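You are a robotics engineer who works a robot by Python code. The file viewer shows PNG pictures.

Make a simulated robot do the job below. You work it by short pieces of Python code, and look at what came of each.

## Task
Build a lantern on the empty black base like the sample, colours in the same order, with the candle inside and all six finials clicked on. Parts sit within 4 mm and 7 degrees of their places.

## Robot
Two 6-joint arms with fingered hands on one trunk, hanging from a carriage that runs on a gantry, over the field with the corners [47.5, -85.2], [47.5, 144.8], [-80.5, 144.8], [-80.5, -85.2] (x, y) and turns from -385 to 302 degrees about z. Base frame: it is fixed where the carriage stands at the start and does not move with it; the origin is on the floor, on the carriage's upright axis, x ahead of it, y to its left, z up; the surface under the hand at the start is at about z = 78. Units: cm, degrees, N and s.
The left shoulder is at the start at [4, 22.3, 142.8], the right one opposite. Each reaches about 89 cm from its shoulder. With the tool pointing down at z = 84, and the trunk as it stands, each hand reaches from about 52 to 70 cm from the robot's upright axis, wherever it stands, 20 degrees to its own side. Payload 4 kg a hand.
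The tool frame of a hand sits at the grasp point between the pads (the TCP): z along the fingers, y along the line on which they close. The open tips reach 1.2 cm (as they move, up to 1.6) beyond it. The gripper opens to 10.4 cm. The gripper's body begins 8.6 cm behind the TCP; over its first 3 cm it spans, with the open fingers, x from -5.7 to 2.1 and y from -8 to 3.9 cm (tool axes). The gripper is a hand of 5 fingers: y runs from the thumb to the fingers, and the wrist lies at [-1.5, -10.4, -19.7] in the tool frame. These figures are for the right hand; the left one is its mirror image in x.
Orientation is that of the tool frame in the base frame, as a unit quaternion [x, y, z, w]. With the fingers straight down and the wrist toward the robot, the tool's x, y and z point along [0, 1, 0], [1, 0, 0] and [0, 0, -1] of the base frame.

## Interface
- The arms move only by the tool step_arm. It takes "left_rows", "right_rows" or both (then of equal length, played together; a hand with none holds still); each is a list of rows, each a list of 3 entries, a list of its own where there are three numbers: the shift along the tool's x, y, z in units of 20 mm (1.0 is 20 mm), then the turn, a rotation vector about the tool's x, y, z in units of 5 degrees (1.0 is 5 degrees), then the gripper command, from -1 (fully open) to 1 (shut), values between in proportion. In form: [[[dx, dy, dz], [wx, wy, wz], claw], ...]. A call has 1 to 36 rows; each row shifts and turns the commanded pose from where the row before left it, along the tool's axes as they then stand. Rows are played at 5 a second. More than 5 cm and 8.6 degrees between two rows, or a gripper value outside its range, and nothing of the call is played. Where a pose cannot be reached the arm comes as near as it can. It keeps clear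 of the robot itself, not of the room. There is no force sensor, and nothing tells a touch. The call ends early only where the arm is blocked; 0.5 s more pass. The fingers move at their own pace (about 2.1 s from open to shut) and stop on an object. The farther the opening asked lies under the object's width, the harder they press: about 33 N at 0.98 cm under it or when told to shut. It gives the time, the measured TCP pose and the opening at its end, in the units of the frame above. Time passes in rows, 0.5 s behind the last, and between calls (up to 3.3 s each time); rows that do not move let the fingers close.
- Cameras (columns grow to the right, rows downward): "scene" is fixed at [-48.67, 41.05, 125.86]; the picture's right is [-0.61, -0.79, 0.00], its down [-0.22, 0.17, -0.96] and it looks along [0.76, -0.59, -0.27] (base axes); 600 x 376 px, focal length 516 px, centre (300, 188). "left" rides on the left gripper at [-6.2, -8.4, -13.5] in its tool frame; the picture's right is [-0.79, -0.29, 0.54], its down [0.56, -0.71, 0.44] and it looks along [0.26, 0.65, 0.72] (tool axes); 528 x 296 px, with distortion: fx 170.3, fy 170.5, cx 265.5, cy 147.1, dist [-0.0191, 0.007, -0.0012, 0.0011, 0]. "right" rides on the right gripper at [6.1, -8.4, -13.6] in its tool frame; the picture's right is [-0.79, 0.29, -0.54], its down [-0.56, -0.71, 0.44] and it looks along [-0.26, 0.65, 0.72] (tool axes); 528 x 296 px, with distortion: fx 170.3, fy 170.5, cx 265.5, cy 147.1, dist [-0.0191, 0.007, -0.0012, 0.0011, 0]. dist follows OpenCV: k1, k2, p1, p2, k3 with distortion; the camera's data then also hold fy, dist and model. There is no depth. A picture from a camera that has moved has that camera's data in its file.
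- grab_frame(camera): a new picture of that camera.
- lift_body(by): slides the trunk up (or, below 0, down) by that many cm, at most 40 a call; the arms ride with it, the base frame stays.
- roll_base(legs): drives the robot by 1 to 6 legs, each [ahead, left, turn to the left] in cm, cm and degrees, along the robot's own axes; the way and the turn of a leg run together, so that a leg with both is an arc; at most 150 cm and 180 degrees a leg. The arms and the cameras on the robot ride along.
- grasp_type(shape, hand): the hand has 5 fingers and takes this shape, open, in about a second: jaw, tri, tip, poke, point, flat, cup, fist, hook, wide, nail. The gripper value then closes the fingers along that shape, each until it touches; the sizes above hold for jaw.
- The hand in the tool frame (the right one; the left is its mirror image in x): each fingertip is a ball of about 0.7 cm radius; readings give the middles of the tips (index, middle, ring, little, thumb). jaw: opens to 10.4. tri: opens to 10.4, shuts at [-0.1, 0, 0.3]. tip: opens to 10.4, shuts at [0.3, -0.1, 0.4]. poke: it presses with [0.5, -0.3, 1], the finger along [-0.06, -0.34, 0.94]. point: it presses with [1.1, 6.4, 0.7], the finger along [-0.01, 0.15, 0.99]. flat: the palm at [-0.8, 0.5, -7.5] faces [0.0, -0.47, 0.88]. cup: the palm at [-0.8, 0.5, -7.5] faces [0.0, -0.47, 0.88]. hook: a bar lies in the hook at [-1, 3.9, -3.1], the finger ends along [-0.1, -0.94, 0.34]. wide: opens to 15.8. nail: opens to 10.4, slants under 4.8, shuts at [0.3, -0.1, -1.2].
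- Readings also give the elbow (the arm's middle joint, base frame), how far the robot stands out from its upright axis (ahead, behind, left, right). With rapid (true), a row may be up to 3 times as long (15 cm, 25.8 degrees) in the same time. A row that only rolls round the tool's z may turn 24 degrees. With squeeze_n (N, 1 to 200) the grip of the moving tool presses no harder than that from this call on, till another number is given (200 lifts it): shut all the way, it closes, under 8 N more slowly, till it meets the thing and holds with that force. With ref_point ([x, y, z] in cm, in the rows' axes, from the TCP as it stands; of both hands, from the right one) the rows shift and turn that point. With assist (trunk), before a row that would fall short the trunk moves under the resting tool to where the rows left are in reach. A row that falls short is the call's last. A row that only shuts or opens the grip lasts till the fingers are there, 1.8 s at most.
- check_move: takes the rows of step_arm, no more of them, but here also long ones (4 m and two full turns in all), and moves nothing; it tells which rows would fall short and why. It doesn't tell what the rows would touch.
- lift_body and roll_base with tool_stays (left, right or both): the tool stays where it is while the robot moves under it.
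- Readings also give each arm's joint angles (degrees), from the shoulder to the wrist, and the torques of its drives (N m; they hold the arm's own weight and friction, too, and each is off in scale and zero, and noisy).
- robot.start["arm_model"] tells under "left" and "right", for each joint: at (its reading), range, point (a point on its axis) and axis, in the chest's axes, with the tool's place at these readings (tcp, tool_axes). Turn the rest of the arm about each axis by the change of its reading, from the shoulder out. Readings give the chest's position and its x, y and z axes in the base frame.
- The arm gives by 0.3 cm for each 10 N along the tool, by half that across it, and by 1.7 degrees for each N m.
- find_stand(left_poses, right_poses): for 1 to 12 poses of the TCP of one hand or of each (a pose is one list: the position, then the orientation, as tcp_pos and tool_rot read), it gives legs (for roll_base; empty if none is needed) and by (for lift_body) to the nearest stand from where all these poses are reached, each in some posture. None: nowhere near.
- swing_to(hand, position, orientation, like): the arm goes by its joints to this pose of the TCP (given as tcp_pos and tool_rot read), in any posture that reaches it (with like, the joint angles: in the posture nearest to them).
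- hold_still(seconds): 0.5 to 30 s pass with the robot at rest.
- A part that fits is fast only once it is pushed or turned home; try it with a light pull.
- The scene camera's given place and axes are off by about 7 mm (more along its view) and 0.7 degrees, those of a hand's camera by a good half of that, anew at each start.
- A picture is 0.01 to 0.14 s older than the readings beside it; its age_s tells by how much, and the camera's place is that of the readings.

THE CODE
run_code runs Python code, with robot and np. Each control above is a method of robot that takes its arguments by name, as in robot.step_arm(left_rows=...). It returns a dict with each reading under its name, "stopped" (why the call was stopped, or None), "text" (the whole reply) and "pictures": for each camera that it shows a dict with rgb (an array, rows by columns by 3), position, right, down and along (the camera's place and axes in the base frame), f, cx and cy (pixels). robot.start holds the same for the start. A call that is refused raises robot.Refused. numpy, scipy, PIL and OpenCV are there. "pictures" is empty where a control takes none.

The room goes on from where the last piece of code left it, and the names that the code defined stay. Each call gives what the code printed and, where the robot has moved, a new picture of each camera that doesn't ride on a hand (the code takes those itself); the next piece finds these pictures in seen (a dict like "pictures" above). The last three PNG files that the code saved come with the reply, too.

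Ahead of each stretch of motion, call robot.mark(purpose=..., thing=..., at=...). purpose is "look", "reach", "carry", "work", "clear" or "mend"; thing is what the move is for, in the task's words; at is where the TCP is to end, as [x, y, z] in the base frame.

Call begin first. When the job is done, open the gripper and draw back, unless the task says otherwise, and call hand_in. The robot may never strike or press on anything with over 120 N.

Request:
begin()

```text
The code runs in /workdir/runs/start0.
t: 0.0
left_tcp_pos: [59.17, 42.34, 107.76]
left_tool_rot: [0.707, 0.707, -0.001, 0.0]
left_width: 10.36
left_shape: jaw
left_fingertips: [[-1.12, 5.85, 0.36], [1.01, 5.87, 0.44], [3.12, 5.85, -0.01], [5.47, 5.53, -1.81], [0.06, -5.92, 0.2]]
left_joint angles: [25.1, 25.1, 0.0, 92.1, 24.9, -79.9, 0.9]
left_joint torques: [15.92, 6.13, 0.57, 6.29, -1.09, 1.01, -0.11]
left_elbow: [20.24, 37.31, 115.86]
right_tcp_pos: [36.59, -45.54, 98.32]
right_tool_rot: [0.707, 0.708, 0.0, 0.0]
right_width: 10.36
right_shape: jaw
right_fingertips: [[1.09, 5.77, 0.33], [-0.97, 5.89, 0.42], [-3.18, 5.96, -0.03], [-5.48, 5.49, -1.81], [0.0, -5.96, 0.22]]
right_joint angles: [-39.4, 65.2, 0.0, 118.0, 21.5, -35.7, 46.8]
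right_joint torques: [2.57, 14.49, 0.61, 4.81, -0.83, 0.87, 0.03]
right_elbow: [-3.27, -53.43, 129.84]
trunk travel left (down, up): [-76.1, 3.9]
robot x, y, heading: [-0.02, -0.03, 0.3]
stands out: [66.8, 10.0, 48.7, 61.4]
chest position: [0.06, -0.02, 142.8]
chest axes: [[1.0, 0.0, 0.0], [0.0, 1.0, 0.0], [0.0, 0.0, 1.0]]
at 0 s; pictures: scene
```

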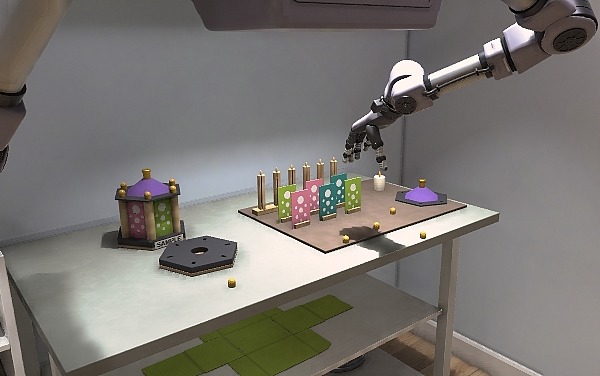

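```python
import numpy as np, cv2, os, json
from PIL import Image
print(robot.start.keys())
print(robot.start["arm_model"])
print(os.getcwd(), os.listdir('.'))
P={}
for c in ['scene','left','right']:
    r=robot.grab_frame(camera=c)
    p=r['pictures'][c]
    P[c]=p
    print(c,{k:v for k,v in p.items() if k!='rgb'})
def up(rgb,name,box=None,s=3):
    im=Image.fromarray(rgb)
    if box: im=im.crop(box)
    im=im.resize((int(im.width*s),int(im.height*s)),Image.LANCZOS)
    im.save(name)
up(P['scene']['rgb'],'scene.png',(90,130,510,310),4)
up(P['left']['rgb'],'left.png',None,3)
up(P['right']['rgb'],'right.png',None,3)
```

```text
dict_keys(['stopped', 'text', 't', 'left_tcp_pos', 'left_tool_rot', 'left_width', 'left_shape', 'left_fingertips', 'left_joint angles', 'left_joint torques', 'left_elbow', 'right_tcp_pos', 'right_tool_rot', 'right_width', 'right_shape', 'right_fingertips', 'right_joint angles', 'right_joint torques', 'right_elbow', 'trunk travel left (down, up)', 'robot x, y, heading', 'stands out', 'chest position', 'chest axes', 'pictures', 'arm_model'])
{'left': {'at': [25.05, 25.11, 0.0, 92.06, 24.94, -79.92, 0.89], 'range': [[-66.0, 170.0], [-23.0, 147.0], [0.0, 0.0], [2.0, 144.0], [-164.0, 164.0], [-115.0, 115.0], [-172.0, 172.0]], 'point': [[4.0, 15.24, 0.0], [4.0, 22.3, 0.0], [7.96, 26.68, -8.47], [19.94, 36.9, -26.95], [30.01, 38.03, -24.91], [48.81, 43.97, -15.34], [52.12, 43.97, -19.73]], 'axis': [[0.0, -1.0, 0.0], [0.9059, 0.0, 0.4234], [0.0, 0.0, 0.0], [0.1797, -0.9055, -0.3844], [-0.8915, 0.0153, -0.4527], [-0.0124, -0.9999, -0.0094], [-0.6018, 0.0, 0.7986]], 'slides': [False, False, False, False, False, False, False], 'tcp': [59.25, 42.47, -35.06], 'tool_axes': [[0.0, 1.0, 0.0], [1.0, 0.0, 0.0], [0.0, 0.0, -1.0]]}, 'right': {'at': [-39.41, 65.18, 0.0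, 118.04, 21.47, -35.71, 46.83], 'range': [[-66.0, 170.0], [-23.0, 147.0], [0.0, 0.0], [2.0, 144.0], [-164.0, 164.0], [-115.0, 115.0], [-172.0, 172.0]], 'point': [[4.0, -15.23, 0.0], [4.0, -22.3, 0.0], [1.25, -31.67, -3.35], [-2.83, -53.53, -13.08], [5.53, -51.74, -18.88], [26.13, -47.06, -24.71], [29.44, -47.05, -29.1]], 'axis': [[0.0, -1.0, 0.0], [-0.7726, 0.0, 0.6349], [0.0, 0.0, 0.0], [0.5762, -0.4198, 0.7012], [0.8072, 0.4266, -0.4079], [0.583, -0.684, 0.4385], [0.6018, 0.001, -0.7987]], 'slides': [False, False, False, False, False, False, False], 'tcp': [36.58, -45.54, -44.43], 'tool_axes': [[-0.0009, 1.0, 0.0006], [1.0, 0.0009, 0.0], [0.0, 0.0006, -1.0]]}}
/workdir/runs/start0 ['now.json', '.link', '.new', '.mark', '.shown', 'printed.txt', 'pics']
scene {'position': array([-48.67,  41.05, 125.86]), 'right': array([-0.6116, -0.7912,  0.    ]), 'down': array([-0.2155,  0.1666, -0.9622]), 'along': array([ 0.7613, -0.5885, -0.2724]), 'f': 516.5, 'cx': 300.0, 'cy': 188.0, 'age_s': 0.1}
left {'position': array([ 50.81,  36.35, 121.31]), 'right': array([-0.2881, -0.7878, -0.5445]), 'down': array([-0.7053,  0.5591, -0.4357]), 'along': array([ 0.6477,  0.2586, -0.7167]), 'f': 170.3, 'cx': 265.5, 'cy': 147.1, 'fy': 170.5, 'dist': array([-0.0191,  0.007 , -0.0012,  0.0011,  0.    ]), 'model': 'radial', 'age_s': 0.026}
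right {'position': array([ 28.17, -39.54, 111.87]), 'right': array([ 0.2899, -0.7881,  0.543 ]), 'down': array([-0.705 , -0.5595, -0.4357]), 'along': array([ 0.6471, -0.2565, -0.7179]), 'f': 170.3, 'cx': 265.5, 'cy': 147.1, 'fy': 170.5, 'dist': array([-0.0191,  0.007 , -0.0012,  0.0011,  0.    ]), 'model': 'radial', 'age_s': 0.042}
at 0 s; pictures: scene.png, left.png, right.png
```

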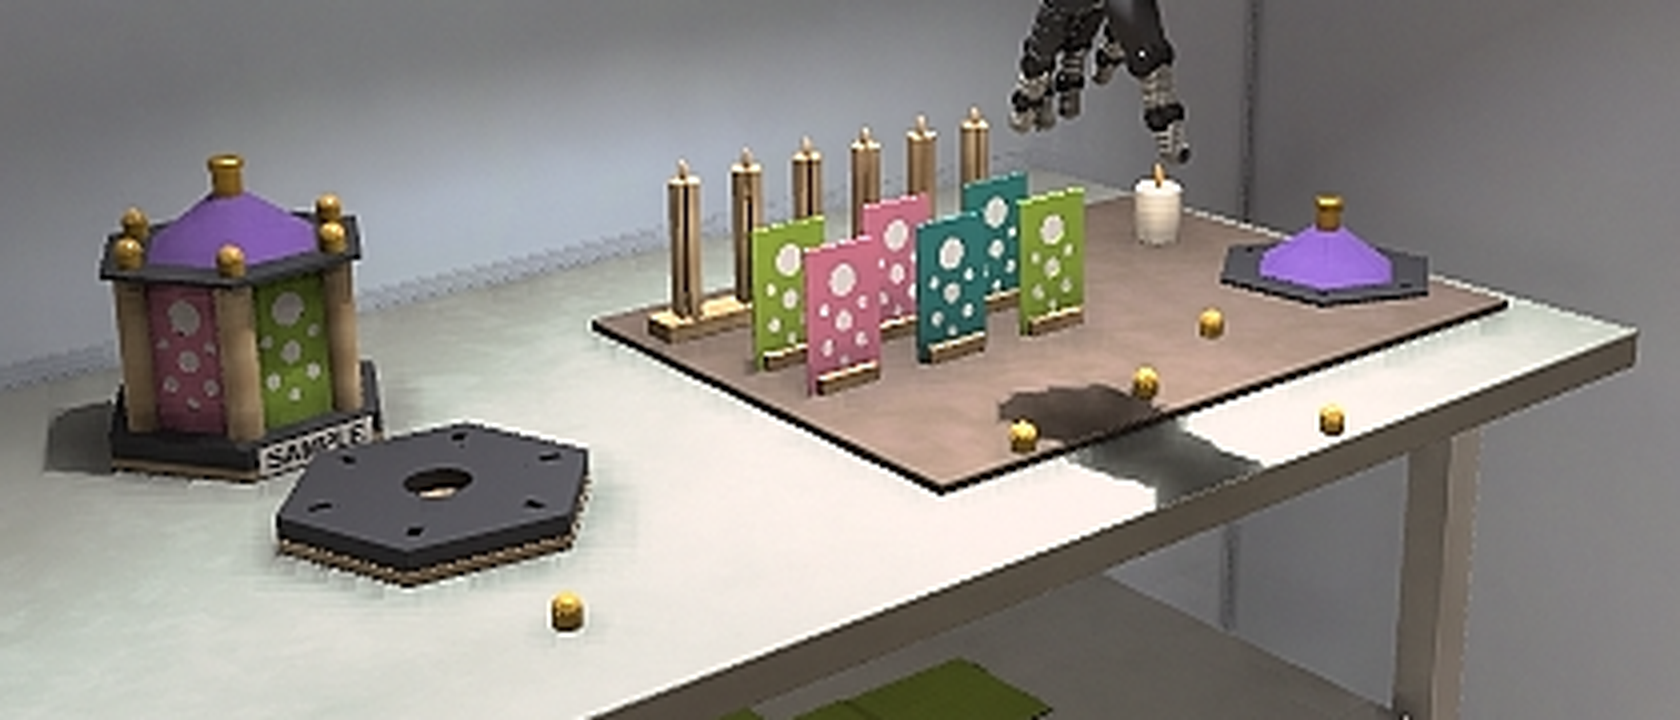

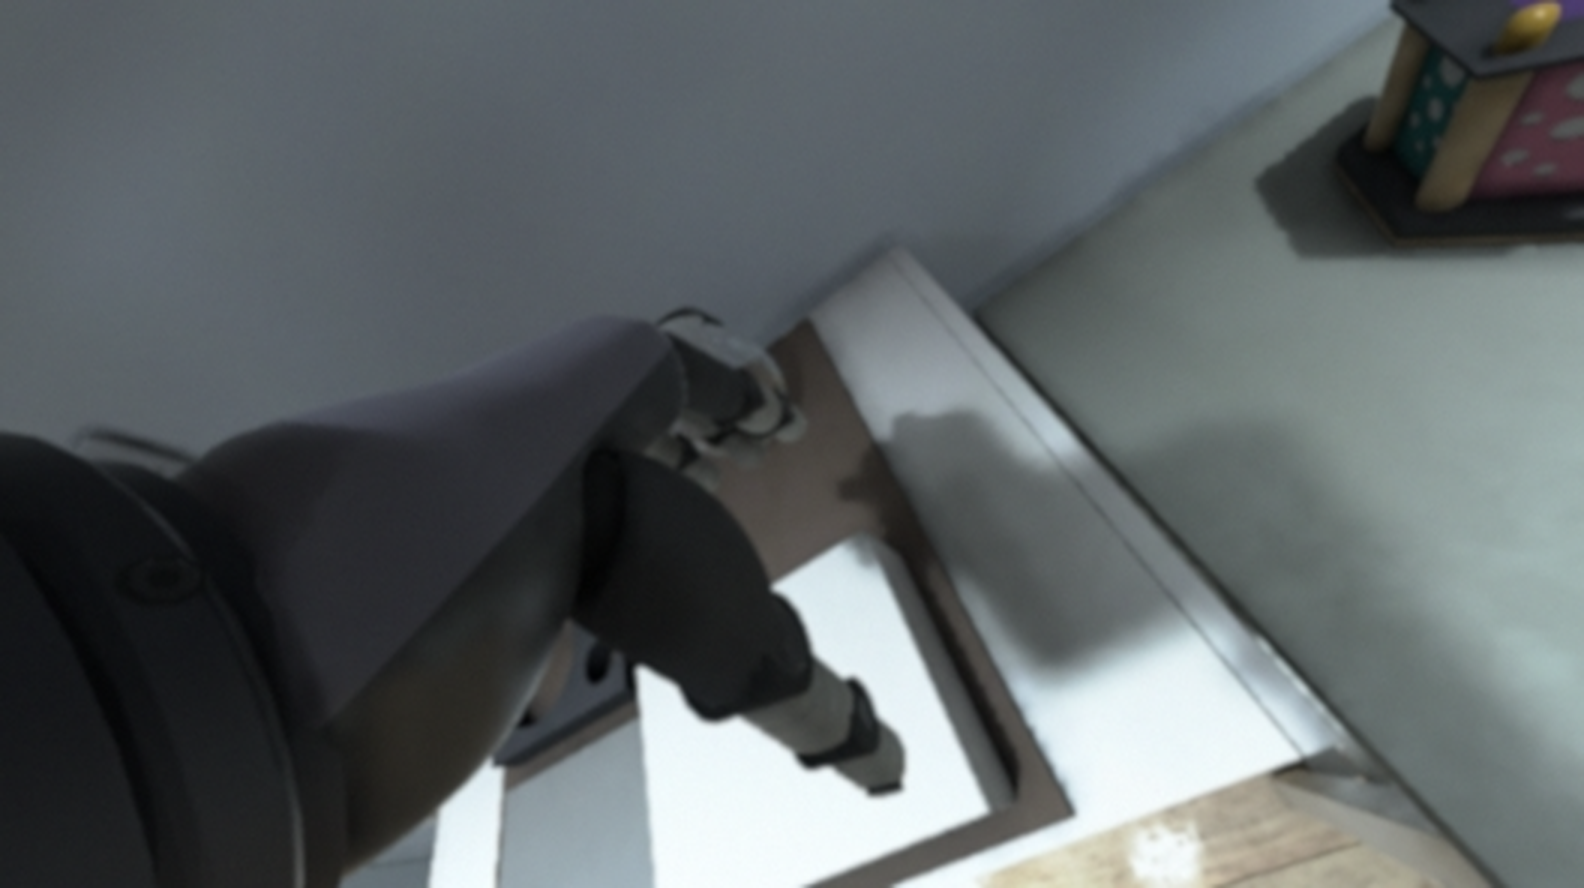

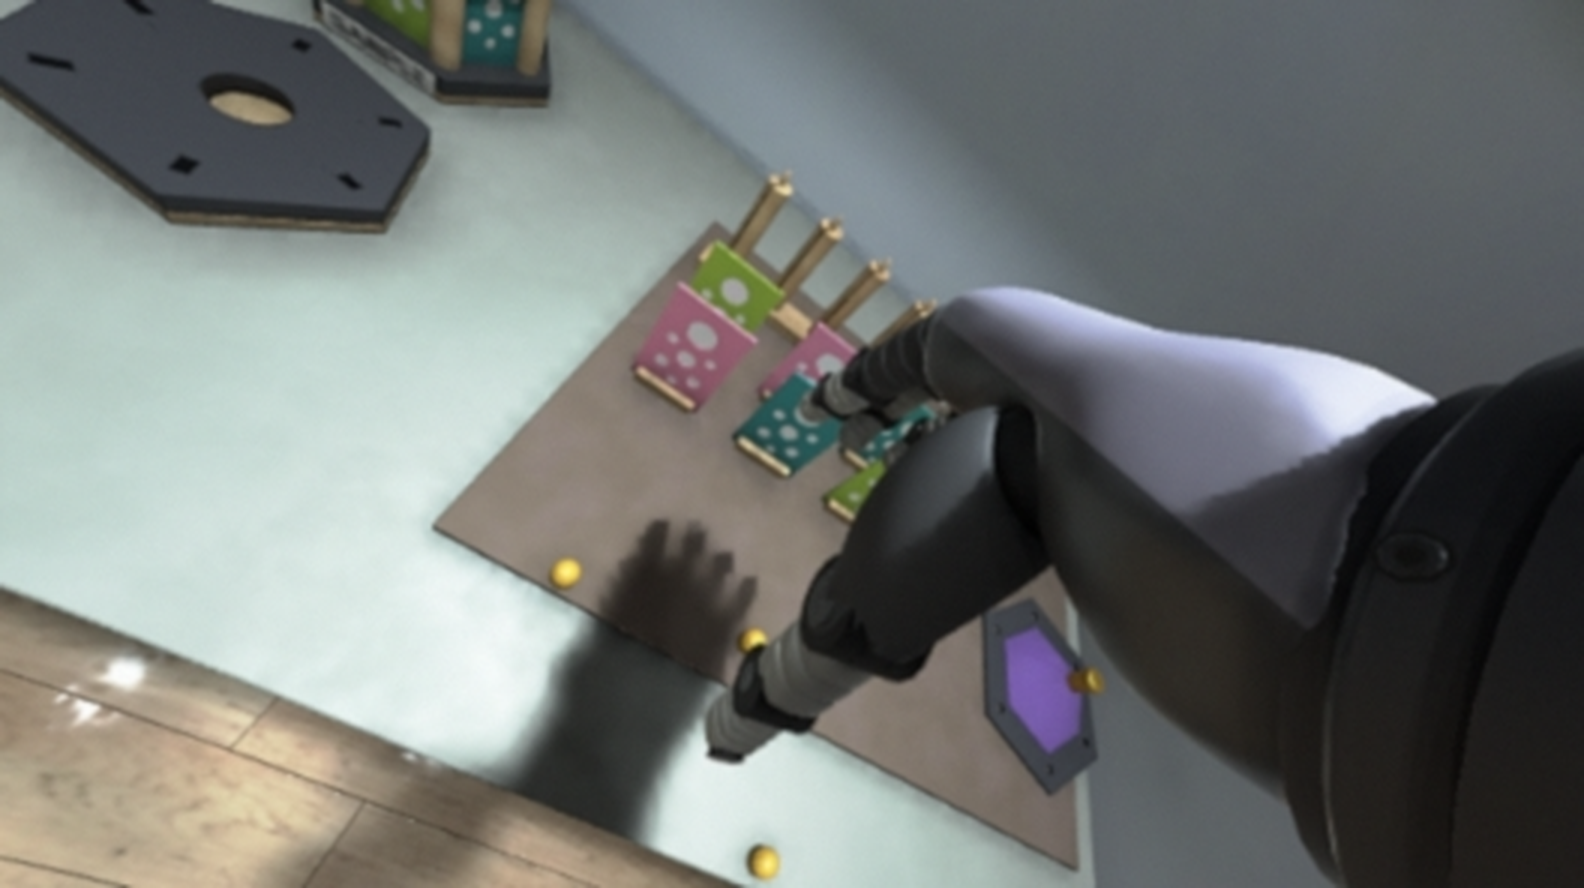

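```python
def avg(c,n=6):
    acc=[]
    for i in range(n):
        p=robot.grab_frame(camera=c)['pictures'][c]
        acc.append(p['rgb'].astype(float))
    p=dict(p); a=np.array(acc)
    p['rgb']=np.clip(a.mean(0)+.5,0,255).astype(np.uint8)
    p['sd']=a.std(0).mean()
    return p
S0=avg('scene'); L0=avg('left'); R0=avg('right')
print(S0['sd'],L0['sd'],R0['sd'])
def grid(rgb,name,box,s=8,step=10,gain=1.0,gamma=1.0,pts=None,lines=True):
    x0,y0,x1,y1=box
    a=rgb.astype(float)/255
    a=np.clip(a*gain,0,1)**gamma
    a=(a*255).astype(np.uint8)
    M=np.array([[s,0,-(x0-0.5)*s-0.5],[0,s,-(y0-0.5)*s-0.5]],float)
    im=cv2.warpAffine(a,M,(int((x1-x0)*s),int((y1-y0)*s)),flags=cv2.INTER_CUBIC)
    im=np.ascontiguousarray(im)
    f=lambda u,v:(int(round((u-x0+0.5)*s-0.5)),int(round((v-y0+0.5)*s-0.5)))
    for u in range(int(np.ceil(x0/step))*step,x1,step):
        X=f(u,0)[0]
        cv2.line(im,(X,0),(X,8),(255,255,0),1); cv2.putText(im,str(u),(X-12,20),cv2.FONT_HERSHEY_SIMPLEX,0.4,(255,255,0),1)
    for v in range(int(np.ceil(y0/step))*step,y1,step):
        Y=f(0,v)[1]
        cv2.line(im,(0,Y),(8,Y),(255,255,0),1); cv2.putText(im,str(v),(10,Y+4),cv2.FONT_HERSHEY_SIMPLEX,0.4,(255,255,0),1)
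    if lines:
        for u in range(int(np.ceil(x0/step))*step,x1,step):
            for v in range(int(np.ceil(y0/step))*step,y1,step):
                cv2.circle(im,f(u,v),1,(0,255,255),-1)
    if pts is not None:
        for q in pts:
            if np.all(np.isfinite(q)) and abs(q[0])<5000 and abs(q[1])<5000:
                cv2.drawMarker(im,f(q[0],q[1]),(255,0,0),cv2.MARKER_CROSS,9,1)
    Image.fromarray(im).save(name)
grid(S0['rgb'],'a.png',(100,160,250,295),10,gamma=0.8)
grid(S0['rgb'],'b.png',(230,145,380,255),11)
grid(S0['rgb'],'c.png',(330,150,510,255),9)
```

```text
0.6598881359013676 6.095231565648154 3.78067738399823
at 0 s; pictures: a.png, b.png, c.png
```

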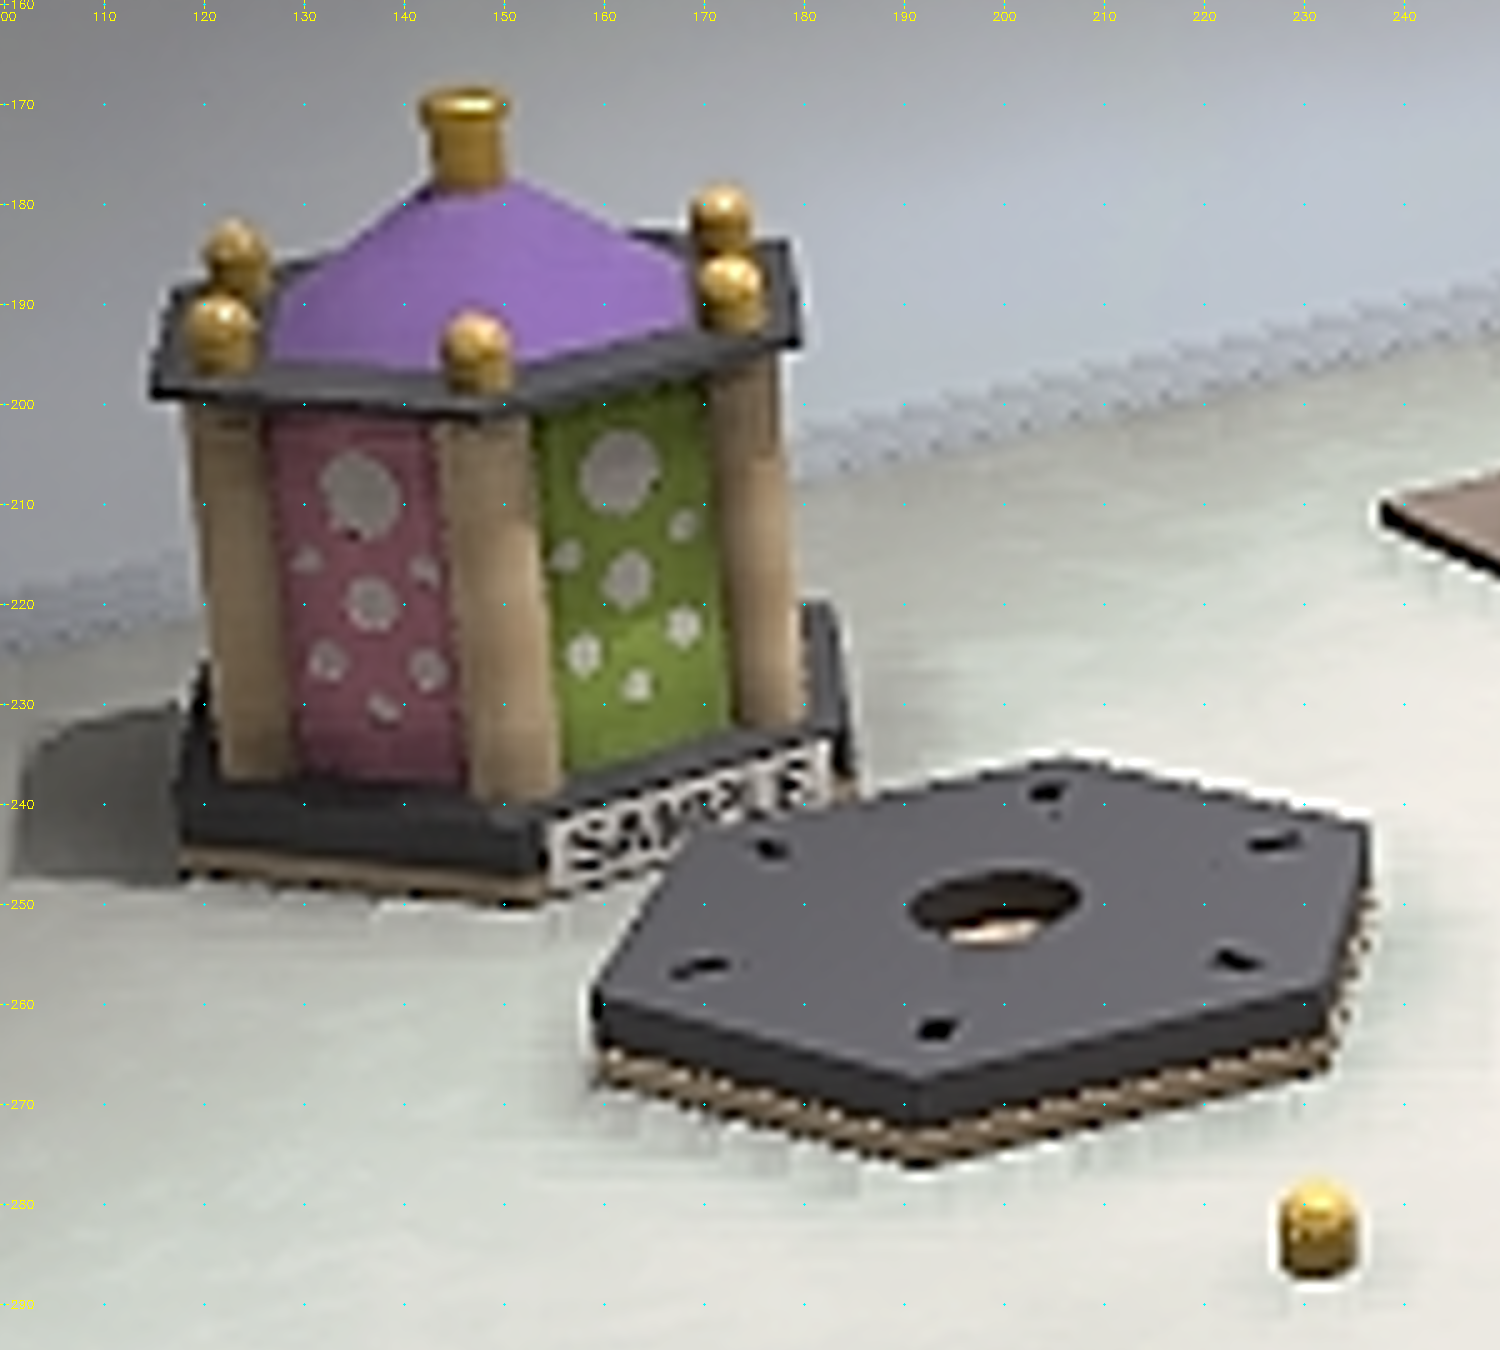

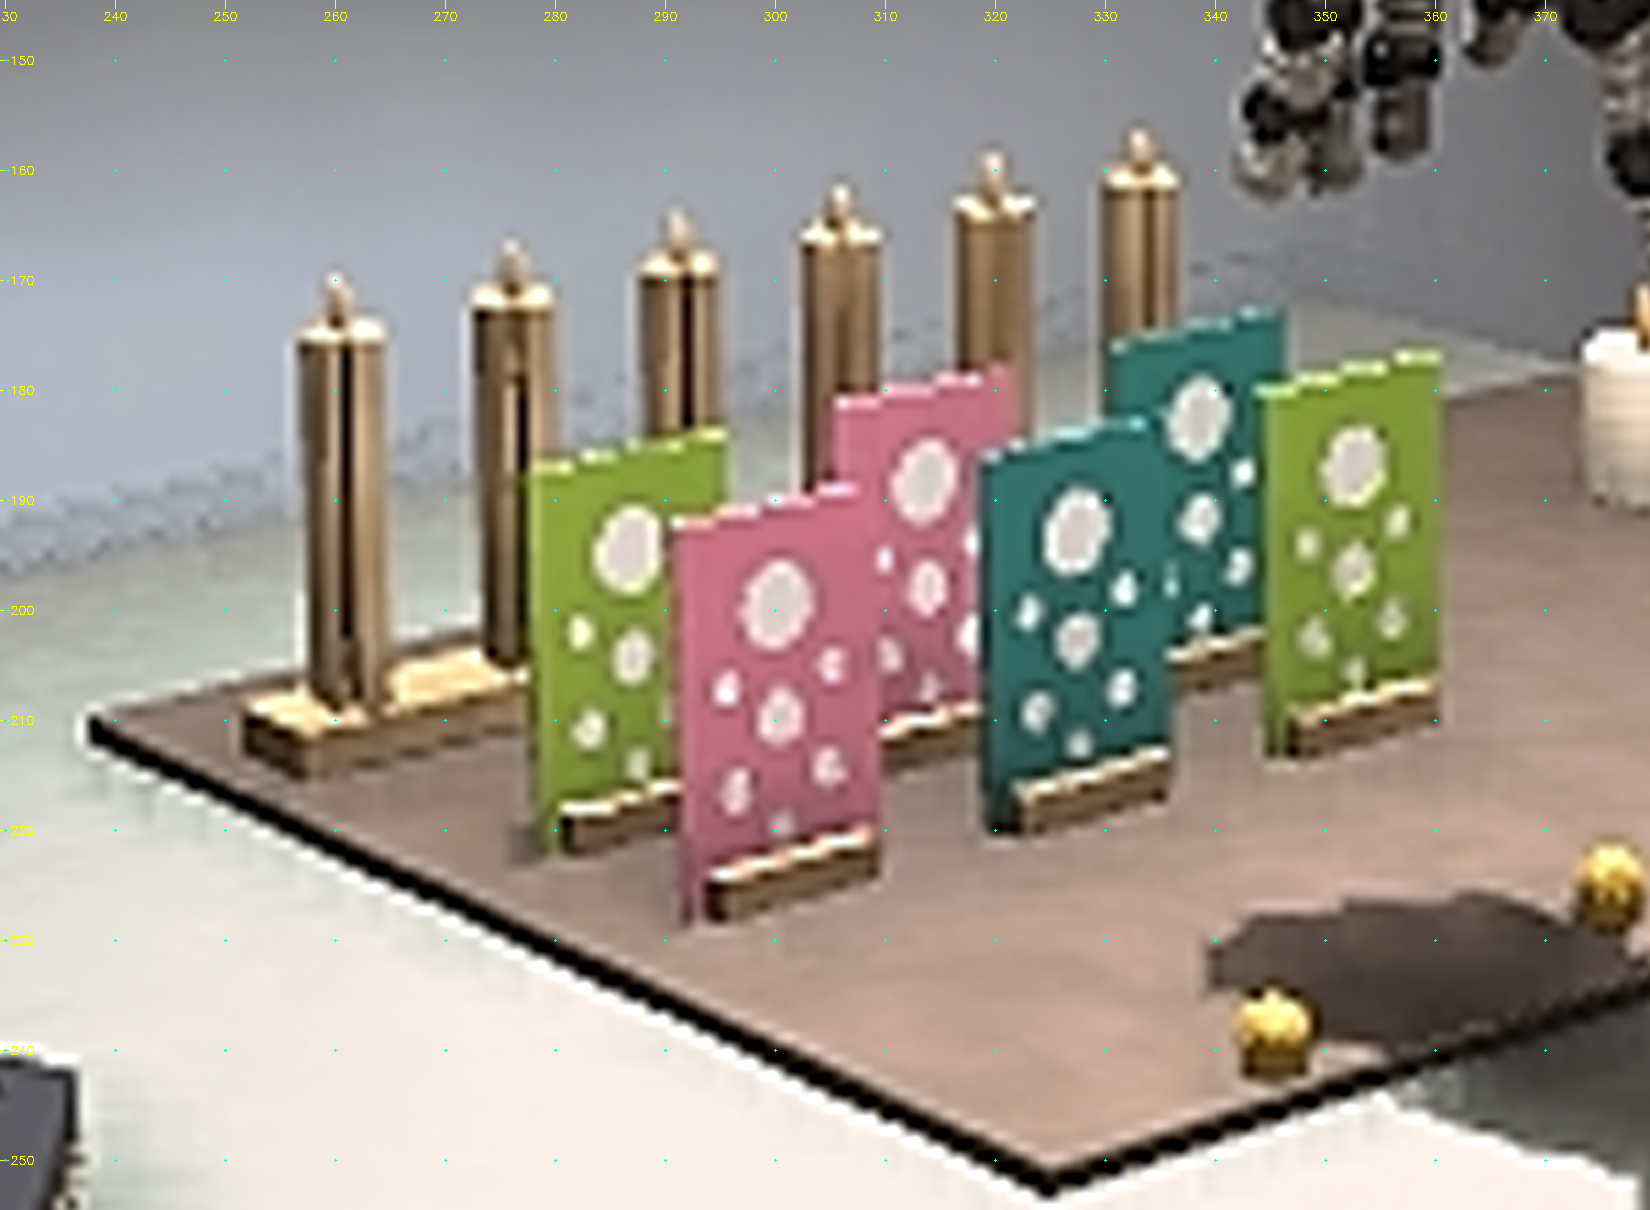

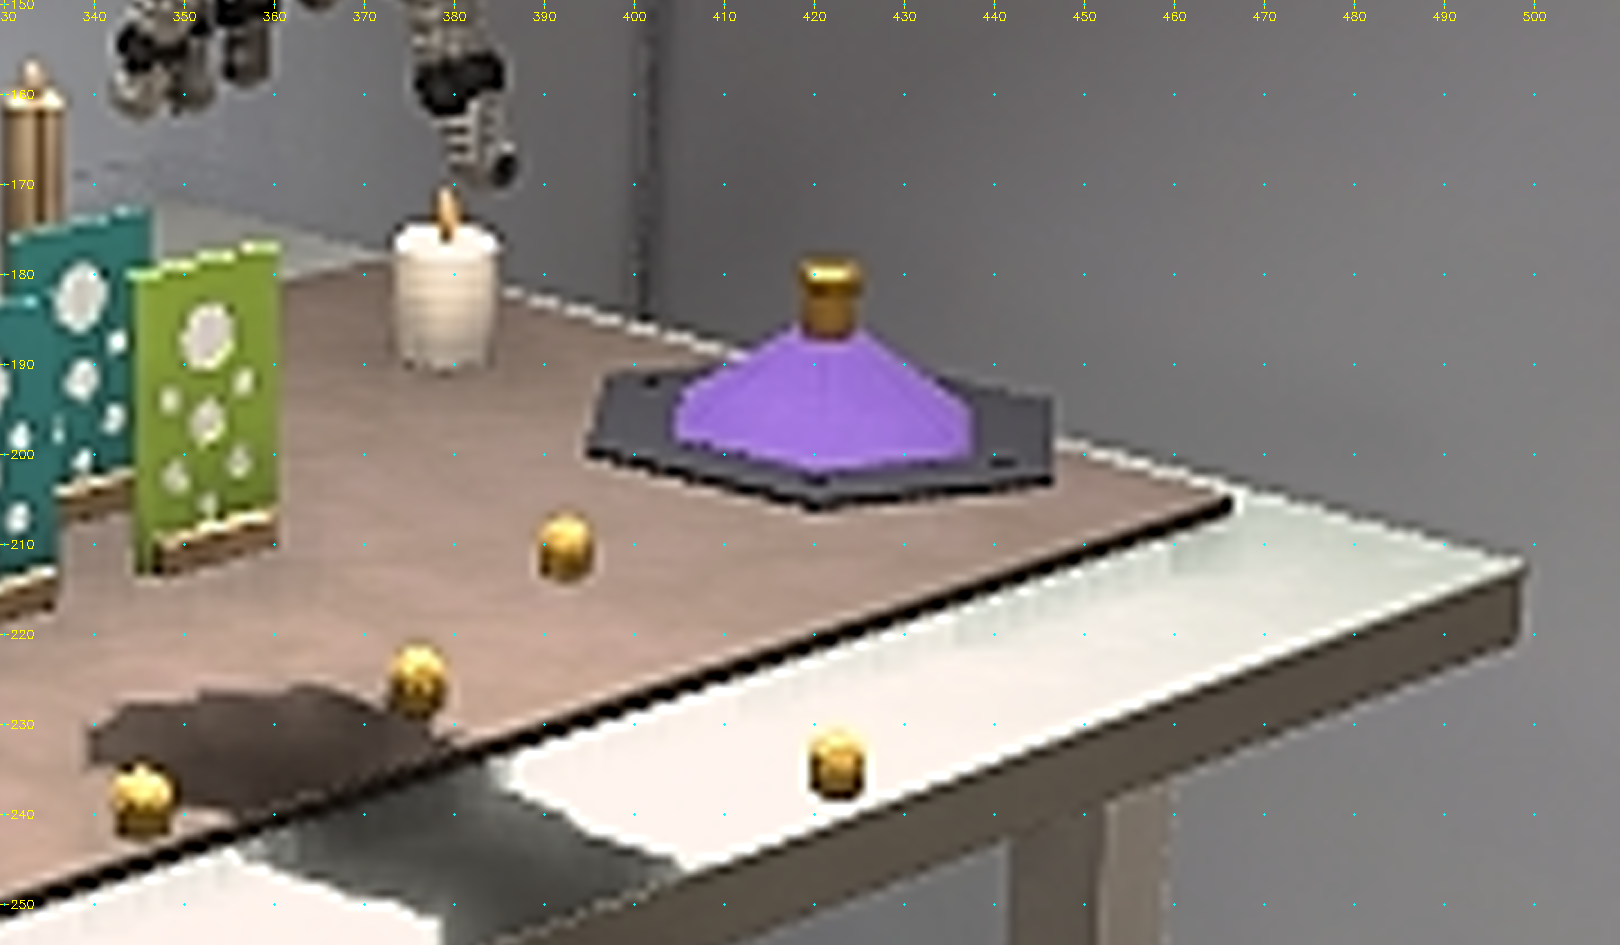

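```python
R0=avg('right',16); L0=avg('left',16)
grid(R0['rgb'],'a.png',(0,0,190,90),9)
grid(R0['rgb'],'b.png',(190,45,330,185),10)
grid(R0['rgb'],'c.png',(130,160,380,296),7)
```

```text
at 0 s; pictures: a.png, b.png, c.png
```

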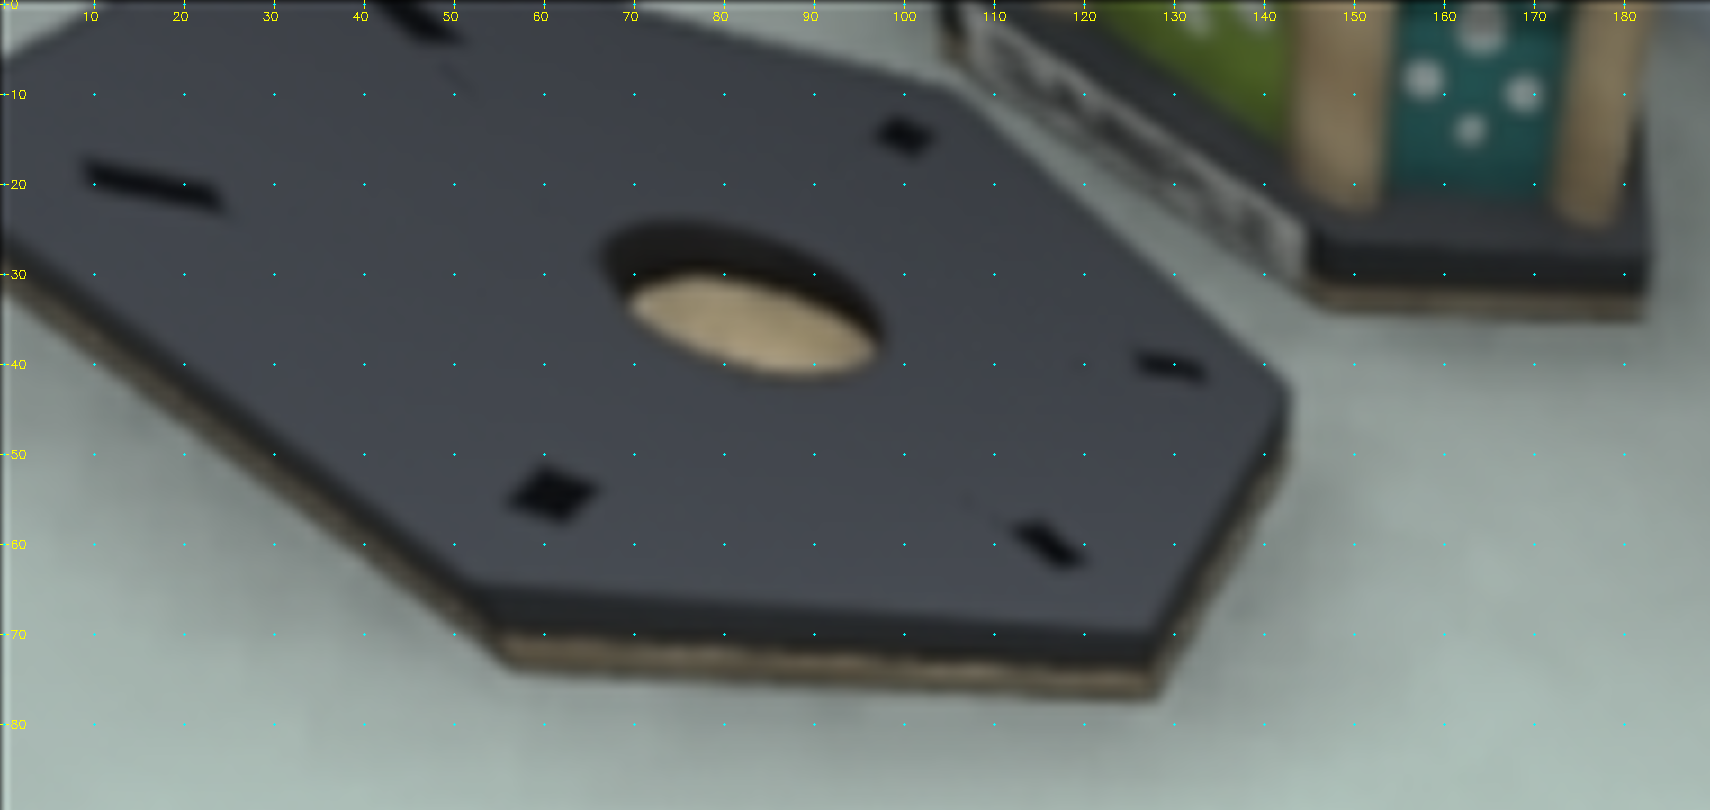

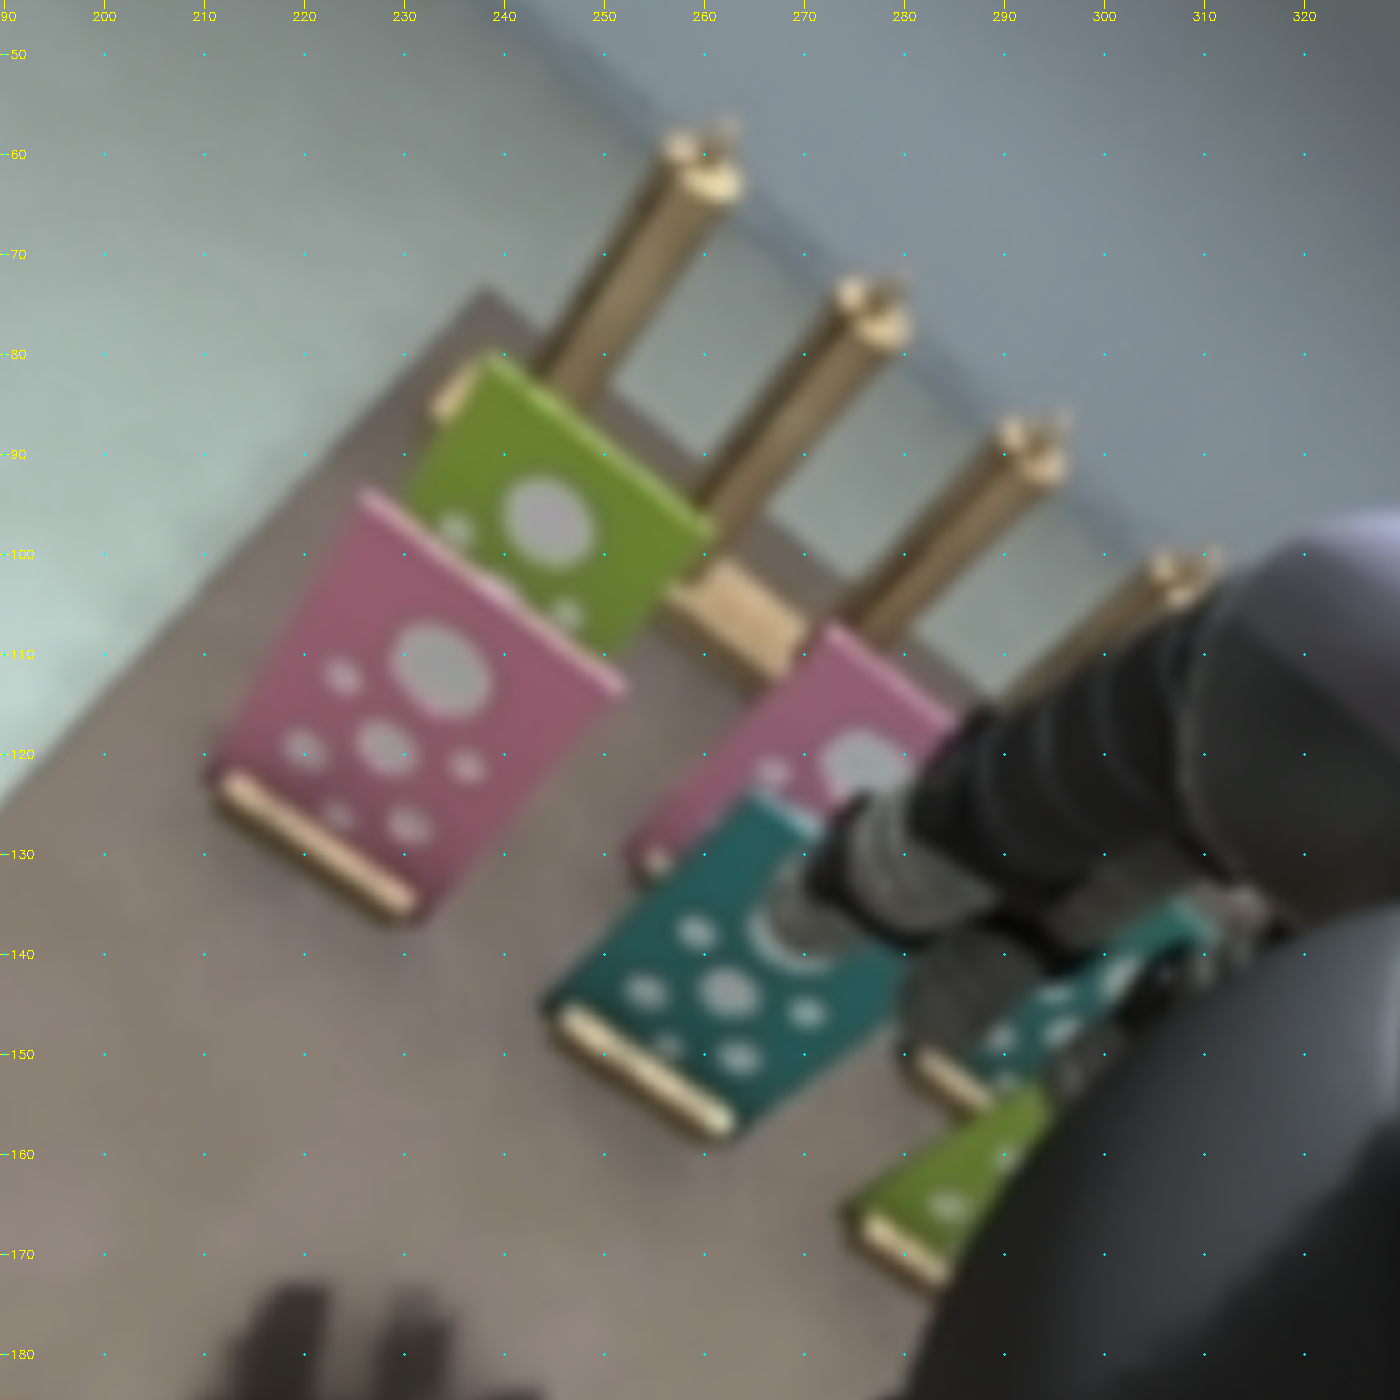

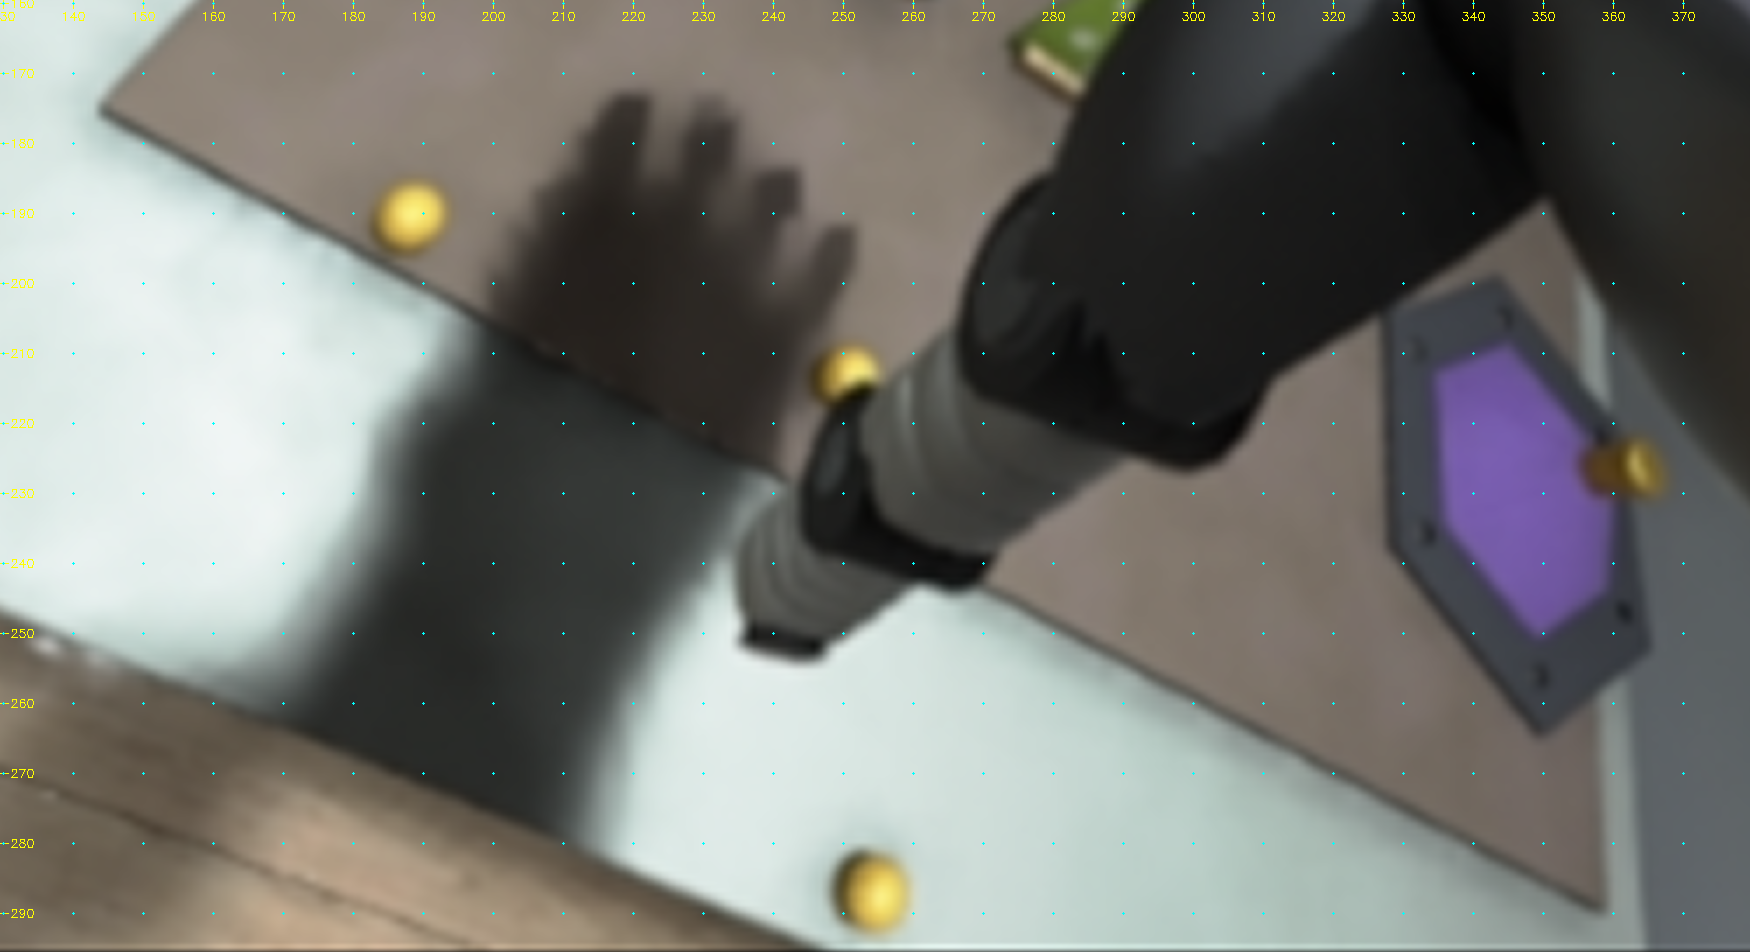

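```python
from scipy.spatial.transform import Rotation as Rot
from scipy.optimize import least_squares
np.set_printoptions(precision=2,suppress=True,linewidth=160)
def camR(p):
    R=np.array([p['right'],p['down'],p['along']]).T
    u,s,vt=np.linalg.svd(R); return u@vt
def Kd(p):
    return np.array([[p['f'],0,p['cx']],[0,p.get('fy',p['f']),p['cy']],[0,0,1.]]), np.array(p.get('dist',np.zeros(5)),float)
def ray(p,uv):
    K,d=Kd(p)
    n=cv2.undistortPointsIter(np.array(uv,float).reshape(-1,1,2),K,d,None,None,(cv2.TERM_CRITERIA_COUNT|cv2.TERM_CRITERIA_EPS,50,1e-9)).reshape(-1,2)
    v=np.c_[n,np.ones(len(n))]@camR(p).T
    v/=np.linalg.norm(v,axis=1)[:,None]
    return v[0] if np.ndim(uv)==1 else v
def proj(p,X):
    K,d=Kd(p); X=np.array(X,float)
    c=(X.reshape(-1,3)-p['position'])@camR(p)
    x=c[:,0]/c[:,2]; y=c[:,1]/c[:,2]; r2=x*x+y*y
    k=1+d[0]*r2+d[1]*r2*r2+d[4]*r2**3
    xd=x*k+2*d[2]*x*y+d[3]*(r2+2*x*x); yd=y*k+d[2]*(r2+2*y*y)+2*d[3]*x*y
    o=np.c_[K[0,0]*xd+K[0,2],K[1,1]*yd+K[1,2]]
    return o[0] if X.ndim==1 else o
def onz(p,uv,z):
    v=ray(p,uv); o=p['position']
    return o+v*((z-o[2])/v[...,2])[...,None]
def tri(*obs):
    A=np.zeros((3,3));b=np.zeros(3)
    for p,uv in obs:
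        v=ray(p,uv);M=np.eye(3)-np.outer(v,v);A+=M;b+=M@p['position']
    X=np.linalg.solve(A,b)
    return X,[np.round(proj(p,X)-uv,1) for p,uv in obs]
pairs={
'slot_a':((193.2,262.4),(16.5,20.0)),
'slot_b':((223,255.6),(61,54.4)),
'slot_c':((227,243.7),(116,60)),
'slot_d':((204.1,238.8),(129.7,40.2)),
'slot_e':((176.7,244.5),(100,14.7)),
'hole':((199.1,250.3),(82,32.6)),
'matFL':((324.7,250.7),(143.8,175)),
'matBL':((237,209.7),(238.3,73.2)),
'matFR':((466.5,204.5),(359,290)),
'pin0':((260,169.4),(262.6,57)),
'pin1':((276,166.4),(279.5,72)),
'pin2':((291.2,163.7),(296,86)),
'pin3':((306,161.2),(311,100)),
'pinkTL':((290.6,192.2),(226,93.8)),
'pinkTR':((308.5,188.6),(252.2,113.5)),
'pinkDot':((300.2,199.4),(233.7,111.6)),
'greenTL':((277.7,187.1),(238.4,80)),
'greenTR':((295.3,183.7),(261,97.5)),
'greenDot':((286.8,194.5),(244.4,96.8)),
'tealDot2':((327.4,202.7),(262.5,143.8)),
'fin1':((345.3,238.5),(188.2,190.6)),
'fin2':((376,225.2),(250.7,213.6)),
'fin4':((422.6,234.5),(254,287)),
'knob':((421.8,179.3),(364.2,226.4)),
}
for k,(a,b) in pairs.items():
    X,e=tri((S0,a),(R0,b)); print(k,X,e)
for k,uv in dict(f5=(231.4,283),f3=(392.5,210.5),cand=(378.7,188.5),tabFR=(499,212),tabFL=(68,372),tabBL=(0,246),tabBR=(346,171)).items():
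    print(k,onz(S0,uv,78.8 if k[0]=='f' else 78))
```

```text
slot_a [48.17 -4.13 79.61] [array([-0.6, -0.7]), array([0.3, 1.5])]
slot_b [ 47.29 -11.09  79.62] [array([-0.4, -0.4]), array([0.1, 0.9])]
slot_c [ 52.92 -15.39  79.62] [array([-0.3, -0.3]), array([-0. ,  0.6])]
slot_d [ 59.49 -12.72  79.53] [array([-0.4, -0.6]), array([-0. ,  0.9])]
slot_e [60.25 -5.82 79.57] [array([-0.6, -0.9]), array([0. , 1.4])]
hole [53.69 -8.39 79.53] [array([-0.5, -0.6]), array([0.1, 1.1])]
matFL [ 37.45 -33.14  78.24] [array([0.8, 0.3]), array([-0.1, -1.2])]
matBL [ 78.15 -33.32  77.91] [array([-0.1, -0.1]), array([-0. ,  0.1])]
matFR [ 36.79 -87.63  79.41] [array([ 0.3, -0.2]), array([-0.4, -0.3])]
pin0 [ 71.18 -37.25  90.91] [array([0.1, 0.2]), array([ 0.1, -0.2])]
pin1 [ 71.07 -42.76  90.96] [array([0.2, 0.3]), array([ 0.2, -0.4])]
pin2 [ 71.29 -48.43  90.93] [array([0.1, 0.2]), array([ 0.1, -0.3])]
pin3 [ 71.29 -54.11  90.83] [array([0.3, 0.4]), array([ 0.2, -0.6])]
pinkTL [ 55.1  -36.09  88.1 ] [array([0.1, 0.1]), array([ 0. , -0.2])]
pinkTR [ 55.56 -42.51  87.8 ] [array([0.3, 0.3]), array([ 0.1, -0.5])]
pinkDot [ 55.   -39.23  85.54] [array([0.2, 0.2]), array([ 0. , -0.4])]
greenTL [ 61.07 -36.17  88.17] [array([-0., -0.]), array([-0.,  0.])]
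greenTR [ 61.45 -42.41  88.  ] [array([-0., -0.]), array([-0. ,  0.1])]
greenDot [ 61.13 -39.26  85.49] [array([0.1, 0.1]), array([ 0. , -0.1])]
tealDot2 [ 54.91 -48.84  82.76] [array([0.6, 0.3]), array([-0. , -0.8])]
fin1 [ 38.42 -40.62  79.25] [array([0.8, 0.2]), array([-0.2, -1.2])]
fin2 [ 40.37 -53.46  79.36] [array([1.1, 0. ]), array([-0.5, -1.4])]
fin4 [ 29.53 -59.06  78.81] [array([ 0.9, -0.3]), array([-0.7, -1.4])]
knob [ 49.35 -82.01  85.46] [array([ 0.5, -0.3]), array([-0.6, -0.5])]
f5 [35.41 -6.36 78.8 ]
f3 [ 47.51 -67.19  78.8 ]
cand [ 68.28 -83.08  78.  ]
tabFR [ 29.15 -92.61  78.  ]
tabFL [25.96 27.53 78.  ]
tabBL [88.75 27.18 78.  ]
tabBR [ 93.27 -91.05  78.  ]
at 0 s; pictures: none, as the robot has not moved
```

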